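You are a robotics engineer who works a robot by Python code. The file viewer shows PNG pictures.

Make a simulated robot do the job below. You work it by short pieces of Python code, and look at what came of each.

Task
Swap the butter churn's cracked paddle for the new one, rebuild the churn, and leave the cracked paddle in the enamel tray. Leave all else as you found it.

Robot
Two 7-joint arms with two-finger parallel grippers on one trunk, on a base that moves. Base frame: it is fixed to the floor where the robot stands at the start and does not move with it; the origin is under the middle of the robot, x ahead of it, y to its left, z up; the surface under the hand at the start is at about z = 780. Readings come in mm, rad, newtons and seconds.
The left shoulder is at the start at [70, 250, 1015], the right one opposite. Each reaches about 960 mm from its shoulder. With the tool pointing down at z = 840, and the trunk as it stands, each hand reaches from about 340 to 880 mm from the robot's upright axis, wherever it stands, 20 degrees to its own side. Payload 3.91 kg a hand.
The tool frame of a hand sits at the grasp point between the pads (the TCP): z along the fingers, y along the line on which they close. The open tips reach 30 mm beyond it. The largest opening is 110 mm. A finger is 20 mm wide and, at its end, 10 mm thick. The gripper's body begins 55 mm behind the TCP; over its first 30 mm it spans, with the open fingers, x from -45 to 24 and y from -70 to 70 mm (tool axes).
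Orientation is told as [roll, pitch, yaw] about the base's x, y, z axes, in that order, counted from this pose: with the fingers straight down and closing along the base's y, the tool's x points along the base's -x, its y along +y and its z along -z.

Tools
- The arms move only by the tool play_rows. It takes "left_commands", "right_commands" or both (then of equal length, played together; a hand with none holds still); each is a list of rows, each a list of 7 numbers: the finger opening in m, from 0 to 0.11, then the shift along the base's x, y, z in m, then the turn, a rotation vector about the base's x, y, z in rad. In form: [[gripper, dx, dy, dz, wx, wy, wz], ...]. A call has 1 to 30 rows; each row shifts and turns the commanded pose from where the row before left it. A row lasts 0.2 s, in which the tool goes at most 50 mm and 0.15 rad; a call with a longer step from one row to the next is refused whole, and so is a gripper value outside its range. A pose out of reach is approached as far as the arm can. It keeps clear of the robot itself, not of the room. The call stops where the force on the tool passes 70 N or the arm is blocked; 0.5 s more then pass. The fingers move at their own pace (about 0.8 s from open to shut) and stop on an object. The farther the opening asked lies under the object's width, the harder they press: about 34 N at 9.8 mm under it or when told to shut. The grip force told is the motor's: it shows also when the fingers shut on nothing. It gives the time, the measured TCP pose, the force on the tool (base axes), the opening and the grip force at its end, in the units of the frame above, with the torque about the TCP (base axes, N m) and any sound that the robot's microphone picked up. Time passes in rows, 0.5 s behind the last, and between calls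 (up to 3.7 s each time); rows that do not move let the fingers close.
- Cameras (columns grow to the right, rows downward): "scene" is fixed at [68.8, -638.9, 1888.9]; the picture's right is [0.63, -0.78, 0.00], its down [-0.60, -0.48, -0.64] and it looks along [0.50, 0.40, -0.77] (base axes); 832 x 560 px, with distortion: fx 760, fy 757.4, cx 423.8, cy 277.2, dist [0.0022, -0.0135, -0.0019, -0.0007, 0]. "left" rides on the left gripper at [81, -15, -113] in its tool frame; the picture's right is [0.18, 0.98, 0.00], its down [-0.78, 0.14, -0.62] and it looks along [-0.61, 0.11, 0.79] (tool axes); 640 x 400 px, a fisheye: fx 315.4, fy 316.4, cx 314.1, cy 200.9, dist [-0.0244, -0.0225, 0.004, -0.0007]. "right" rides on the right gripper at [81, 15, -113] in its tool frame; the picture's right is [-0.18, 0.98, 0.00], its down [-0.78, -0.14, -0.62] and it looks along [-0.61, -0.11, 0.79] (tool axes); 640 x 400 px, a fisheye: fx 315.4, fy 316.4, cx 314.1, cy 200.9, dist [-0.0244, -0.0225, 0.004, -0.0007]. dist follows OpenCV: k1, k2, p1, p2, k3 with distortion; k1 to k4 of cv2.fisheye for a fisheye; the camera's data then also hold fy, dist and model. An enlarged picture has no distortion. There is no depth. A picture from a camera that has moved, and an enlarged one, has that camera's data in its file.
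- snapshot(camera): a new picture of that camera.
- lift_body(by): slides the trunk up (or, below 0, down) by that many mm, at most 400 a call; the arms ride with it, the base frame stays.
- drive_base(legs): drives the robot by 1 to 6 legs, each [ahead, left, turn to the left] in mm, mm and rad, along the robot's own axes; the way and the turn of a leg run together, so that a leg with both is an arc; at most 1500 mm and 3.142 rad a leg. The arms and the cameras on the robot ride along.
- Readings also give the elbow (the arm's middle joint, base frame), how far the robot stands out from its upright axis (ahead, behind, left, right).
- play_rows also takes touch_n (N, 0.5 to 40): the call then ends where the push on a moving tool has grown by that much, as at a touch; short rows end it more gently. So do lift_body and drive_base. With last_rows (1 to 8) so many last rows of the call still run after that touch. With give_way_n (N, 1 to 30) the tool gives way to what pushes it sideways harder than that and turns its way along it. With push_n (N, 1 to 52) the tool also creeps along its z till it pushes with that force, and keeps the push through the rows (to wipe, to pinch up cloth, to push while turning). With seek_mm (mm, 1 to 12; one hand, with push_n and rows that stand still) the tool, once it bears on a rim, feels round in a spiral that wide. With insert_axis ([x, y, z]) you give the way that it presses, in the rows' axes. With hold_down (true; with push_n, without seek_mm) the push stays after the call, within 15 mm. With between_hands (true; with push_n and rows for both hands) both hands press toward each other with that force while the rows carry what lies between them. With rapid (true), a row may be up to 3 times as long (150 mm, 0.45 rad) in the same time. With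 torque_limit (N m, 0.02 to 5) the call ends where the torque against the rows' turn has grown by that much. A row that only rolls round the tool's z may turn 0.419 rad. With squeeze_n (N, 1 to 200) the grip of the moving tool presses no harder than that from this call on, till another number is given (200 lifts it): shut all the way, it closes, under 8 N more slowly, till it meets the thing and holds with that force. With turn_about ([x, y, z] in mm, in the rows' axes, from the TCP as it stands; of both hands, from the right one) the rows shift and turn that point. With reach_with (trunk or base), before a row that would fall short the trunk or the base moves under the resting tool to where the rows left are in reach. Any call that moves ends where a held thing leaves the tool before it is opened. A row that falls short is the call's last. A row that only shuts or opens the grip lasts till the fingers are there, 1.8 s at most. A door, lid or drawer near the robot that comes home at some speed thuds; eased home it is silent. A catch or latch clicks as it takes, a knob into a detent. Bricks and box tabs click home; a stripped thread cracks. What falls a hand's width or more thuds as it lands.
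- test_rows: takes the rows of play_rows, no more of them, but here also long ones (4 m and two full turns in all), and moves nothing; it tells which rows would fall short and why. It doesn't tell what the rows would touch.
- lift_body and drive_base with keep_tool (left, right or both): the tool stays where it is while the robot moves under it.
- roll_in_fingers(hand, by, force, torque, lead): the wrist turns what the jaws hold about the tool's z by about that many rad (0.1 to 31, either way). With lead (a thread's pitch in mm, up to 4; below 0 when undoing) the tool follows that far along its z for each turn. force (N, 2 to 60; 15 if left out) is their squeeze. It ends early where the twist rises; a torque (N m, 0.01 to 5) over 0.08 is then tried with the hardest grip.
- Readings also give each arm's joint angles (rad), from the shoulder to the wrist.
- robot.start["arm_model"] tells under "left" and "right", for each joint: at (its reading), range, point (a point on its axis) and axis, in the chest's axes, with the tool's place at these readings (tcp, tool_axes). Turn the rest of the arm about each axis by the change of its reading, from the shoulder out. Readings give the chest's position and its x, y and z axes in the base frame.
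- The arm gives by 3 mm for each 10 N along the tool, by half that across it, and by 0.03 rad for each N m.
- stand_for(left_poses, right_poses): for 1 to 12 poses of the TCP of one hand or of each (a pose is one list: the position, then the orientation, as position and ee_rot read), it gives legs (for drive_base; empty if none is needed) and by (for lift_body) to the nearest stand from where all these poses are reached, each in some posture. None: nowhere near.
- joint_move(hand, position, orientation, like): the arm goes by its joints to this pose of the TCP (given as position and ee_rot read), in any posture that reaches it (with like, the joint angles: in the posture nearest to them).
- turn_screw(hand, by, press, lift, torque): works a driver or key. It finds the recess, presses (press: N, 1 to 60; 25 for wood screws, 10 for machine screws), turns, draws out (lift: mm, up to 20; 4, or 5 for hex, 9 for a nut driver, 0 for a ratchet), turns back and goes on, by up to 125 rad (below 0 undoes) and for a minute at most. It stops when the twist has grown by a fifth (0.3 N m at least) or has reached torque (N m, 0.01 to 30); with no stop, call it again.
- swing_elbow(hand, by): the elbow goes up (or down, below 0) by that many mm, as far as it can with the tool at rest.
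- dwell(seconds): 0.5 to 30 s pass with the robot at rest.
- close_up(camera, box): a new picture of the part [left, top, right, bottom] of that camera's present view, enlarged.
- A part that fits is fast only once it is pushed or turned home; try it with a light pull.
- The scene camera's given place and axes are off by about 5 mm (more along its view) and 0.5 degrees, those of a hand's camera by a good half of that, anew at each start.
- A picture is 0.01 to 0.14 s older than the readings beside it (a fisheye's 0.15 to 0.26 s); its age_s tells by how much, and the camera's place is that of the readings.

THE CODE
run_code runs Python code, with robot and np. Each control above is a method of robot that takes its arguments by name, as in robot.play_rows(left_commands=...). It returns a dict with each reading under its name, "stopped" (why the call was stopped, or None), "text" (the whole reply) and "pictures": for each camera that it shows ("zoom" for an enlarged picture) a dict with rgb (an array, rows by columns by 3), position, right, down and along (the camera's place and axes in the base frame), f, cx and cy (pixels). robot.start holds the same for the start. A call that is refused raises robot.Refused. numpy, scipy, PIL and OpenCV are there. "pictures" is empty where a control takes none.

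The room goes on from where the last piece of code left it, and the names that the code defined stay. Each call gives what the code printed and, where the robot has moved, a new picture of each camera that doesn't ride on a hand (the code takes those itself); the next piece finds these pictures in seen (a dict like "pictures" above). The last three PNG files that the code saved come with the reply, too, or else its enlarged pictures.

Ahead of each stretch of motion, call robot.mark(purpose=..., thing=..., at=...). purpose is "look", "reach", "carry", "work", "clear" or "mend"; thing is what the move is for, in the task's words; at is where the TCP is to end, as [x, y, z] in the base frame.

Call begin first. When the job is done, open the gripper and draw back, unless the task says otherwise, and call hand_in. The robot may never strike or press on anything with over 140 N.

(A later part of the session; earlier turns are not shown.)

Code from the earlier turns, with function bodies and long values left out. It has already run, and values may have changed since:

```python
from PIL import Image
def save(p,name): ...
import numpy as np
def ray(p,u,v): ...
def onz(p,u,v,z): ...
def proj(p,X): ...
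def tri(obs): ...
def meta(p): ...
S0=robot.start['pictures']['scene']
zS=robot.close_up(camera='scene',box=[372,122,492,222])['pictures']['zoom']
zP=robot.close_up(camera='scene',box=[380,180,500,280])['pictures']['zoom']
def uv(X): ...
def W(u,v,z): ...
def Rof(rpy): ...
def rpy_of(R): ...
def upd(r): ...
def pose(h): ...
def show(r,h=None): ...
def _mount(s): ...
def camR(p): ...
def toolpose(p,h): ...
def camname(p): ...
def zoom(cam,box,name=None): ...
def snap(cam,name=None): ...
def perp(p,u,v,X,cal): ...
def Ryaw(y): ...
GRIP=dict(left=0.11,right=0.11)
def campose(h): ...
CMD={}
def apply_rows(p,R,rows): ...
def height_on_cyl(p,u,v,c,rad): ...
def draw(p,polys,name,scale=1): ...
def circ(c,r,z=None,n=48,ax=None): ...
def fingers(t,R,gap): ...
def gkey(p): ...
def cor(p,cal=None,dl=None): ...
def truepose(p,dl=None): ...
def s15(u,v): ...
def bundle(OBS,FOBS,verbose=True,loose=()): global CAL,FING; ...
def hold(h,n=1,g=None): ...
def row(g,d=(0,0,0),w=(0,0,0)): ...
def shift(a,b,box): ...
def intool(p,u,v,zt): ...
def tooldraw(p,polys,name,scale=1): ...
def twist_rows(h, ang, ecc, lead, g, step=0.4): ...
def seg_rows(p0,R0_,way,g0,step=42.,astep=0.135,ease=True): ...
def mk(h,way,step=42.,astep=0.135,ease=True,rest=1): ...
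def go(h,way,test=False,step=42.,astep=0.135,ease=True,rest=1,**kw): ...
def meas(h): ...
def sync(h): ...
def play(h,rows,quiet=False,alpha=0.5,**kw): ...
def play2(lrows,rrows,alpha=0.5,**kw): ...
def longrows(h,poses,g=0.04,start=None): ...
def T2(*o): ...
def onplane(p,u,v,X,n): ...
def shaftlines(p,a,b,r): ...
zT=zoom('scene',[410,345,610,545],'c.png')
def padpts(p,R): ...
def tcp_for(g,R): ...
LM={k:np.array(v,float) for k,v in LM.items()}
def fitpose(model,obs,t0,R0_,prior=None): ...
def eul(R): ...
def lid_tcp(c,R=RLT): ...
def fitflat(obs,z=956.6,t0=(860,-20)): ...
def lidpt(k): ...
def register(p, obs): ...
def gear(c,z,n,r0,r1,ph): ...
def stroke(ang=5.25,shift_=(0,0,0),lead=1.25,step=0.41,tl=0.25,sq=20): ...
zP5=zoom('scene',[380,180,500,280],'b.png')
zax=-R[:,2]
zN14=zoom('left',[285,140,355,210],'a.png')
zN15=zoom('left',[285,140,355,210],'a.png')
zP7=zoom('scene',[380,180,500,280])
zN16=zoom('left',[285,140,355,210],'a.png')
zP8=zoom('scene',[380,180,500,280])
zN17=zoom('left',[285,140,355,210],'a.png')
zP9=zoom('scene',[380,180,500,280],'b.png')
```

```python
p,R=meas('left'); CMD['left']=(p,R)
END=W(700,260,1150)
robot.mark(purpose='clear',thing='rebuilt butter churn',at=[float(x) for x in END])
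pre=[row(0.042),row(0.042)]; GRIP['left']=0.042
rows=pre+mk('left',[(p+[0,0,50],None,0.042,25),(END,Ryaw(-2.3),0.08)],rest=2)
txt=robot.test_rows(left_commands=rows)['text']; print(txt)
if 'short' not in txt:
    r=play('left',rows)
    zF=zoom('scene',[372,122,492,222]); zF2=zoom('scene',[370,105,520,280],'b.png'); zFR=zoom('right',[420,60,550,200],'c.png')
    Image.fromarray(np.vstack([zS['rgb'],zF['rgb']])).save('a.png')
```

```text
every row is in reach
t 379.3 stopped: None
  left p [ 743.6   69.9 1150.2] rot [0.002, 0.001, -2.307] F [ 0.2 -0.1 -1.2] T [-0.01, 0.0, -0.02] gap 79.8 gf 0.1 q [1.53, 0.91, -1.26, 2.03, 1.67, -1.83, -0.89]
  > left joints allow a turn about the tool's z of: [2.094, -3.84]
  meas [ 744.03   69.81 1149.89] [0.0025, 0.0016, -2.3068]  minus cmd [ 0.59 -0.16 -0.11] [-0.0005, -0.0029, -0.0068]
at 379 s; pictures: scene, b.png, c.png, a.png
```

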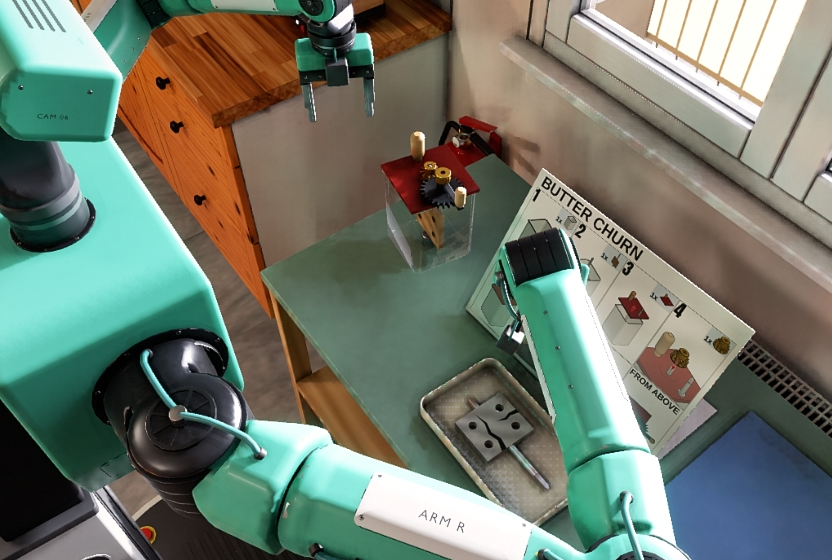

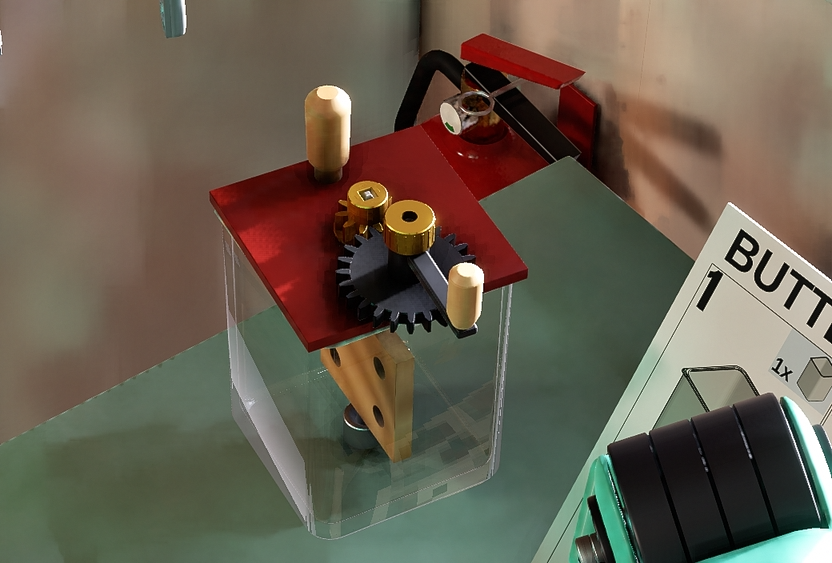

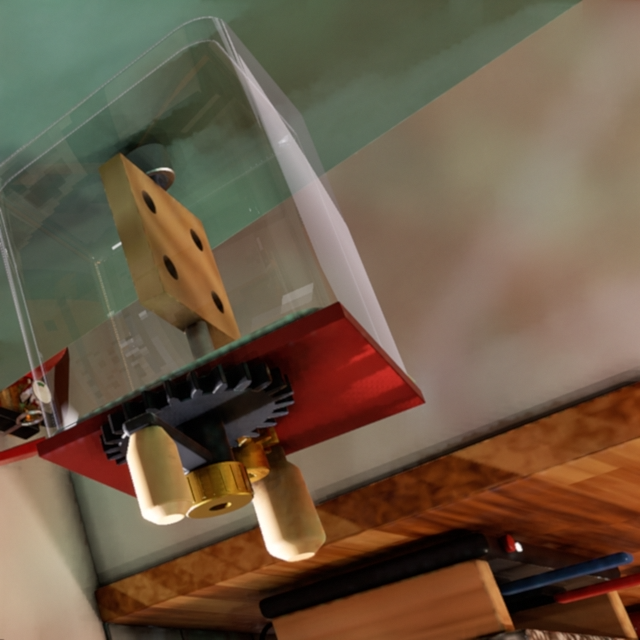

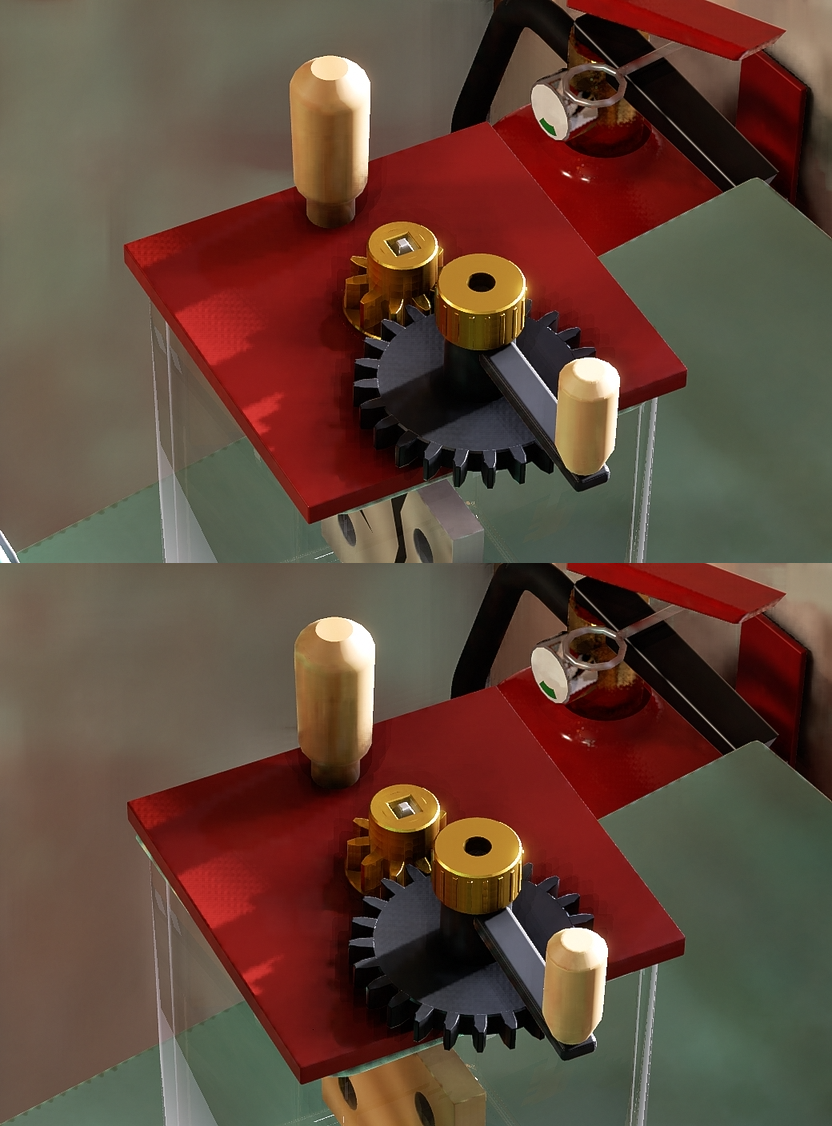

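```python
LM['nut']=np.array([0,-51,52.7]); LM['pin']=np.array([0,0,26.9])
for nm,pic,o in (('start',zS,dict(cNL=(124,245),cFL=(490,122),cFR=(686,371),cNR=(309,508),knob=(329,67),nut=(481,281),pin=(403,244))),('end',zF,dict(cNL=(127,239),cFL=(495,123),cFR=(685,374),cNR=(300,505),knob=(335,66),nut=(478,283),pin=(405,245)))):
    a,b,e=fitflat([(k,pic,*x) for k,x in o.items()]); print(nm,a,eul(b),e)
zT9=zoom('scene',[410,345,610,545],'a.png'); print('tray',shift(zT,zT9,(155,120,260,220)))
SF=snap('scene'); print('card',shift(S0,SF,(530,160,640,225)),'mat',shift(S0,SF,(725,400,790,450)))
zLF=zoom('left',[330,90,520,280],'b.png')
```

```text
start [859.33 -20.12 956.6 ] [  0.     0.   -24.34] [0.25 0.5  0.41 0.28 0.61 0.26 0.17]
end [859.59 -20.09 956.6 ] [  0.     0.   -25.79] [0.41 0.29 0.33 0.4  0.15 0.52 0.84]
tray (array([-0.03,  0.02], dtype=float32), 0.99)
card (array([ 0.05, -0.06], dtype=float32), 0.98) mat (array([ 0.02, -0.04], dtype=float32), 0.97)
at 379 s; pictures: a.png, b.png
```

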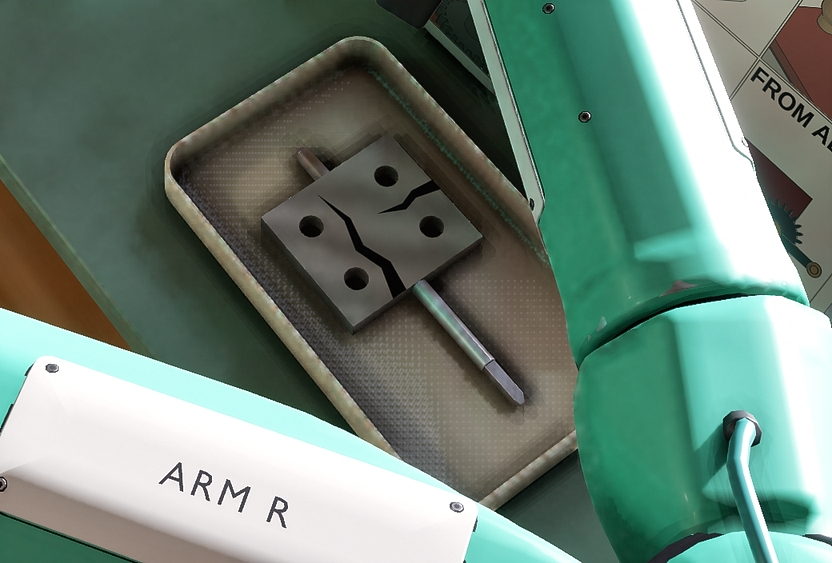

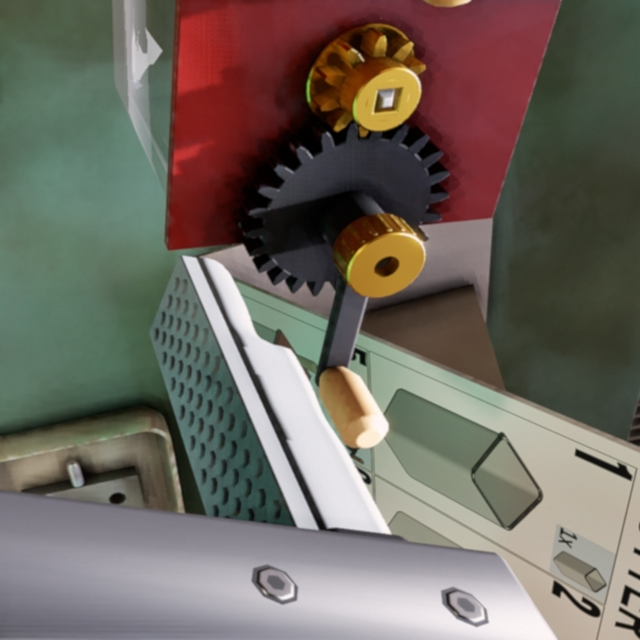

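Request:
hand_in()

```text
Handed in.
```

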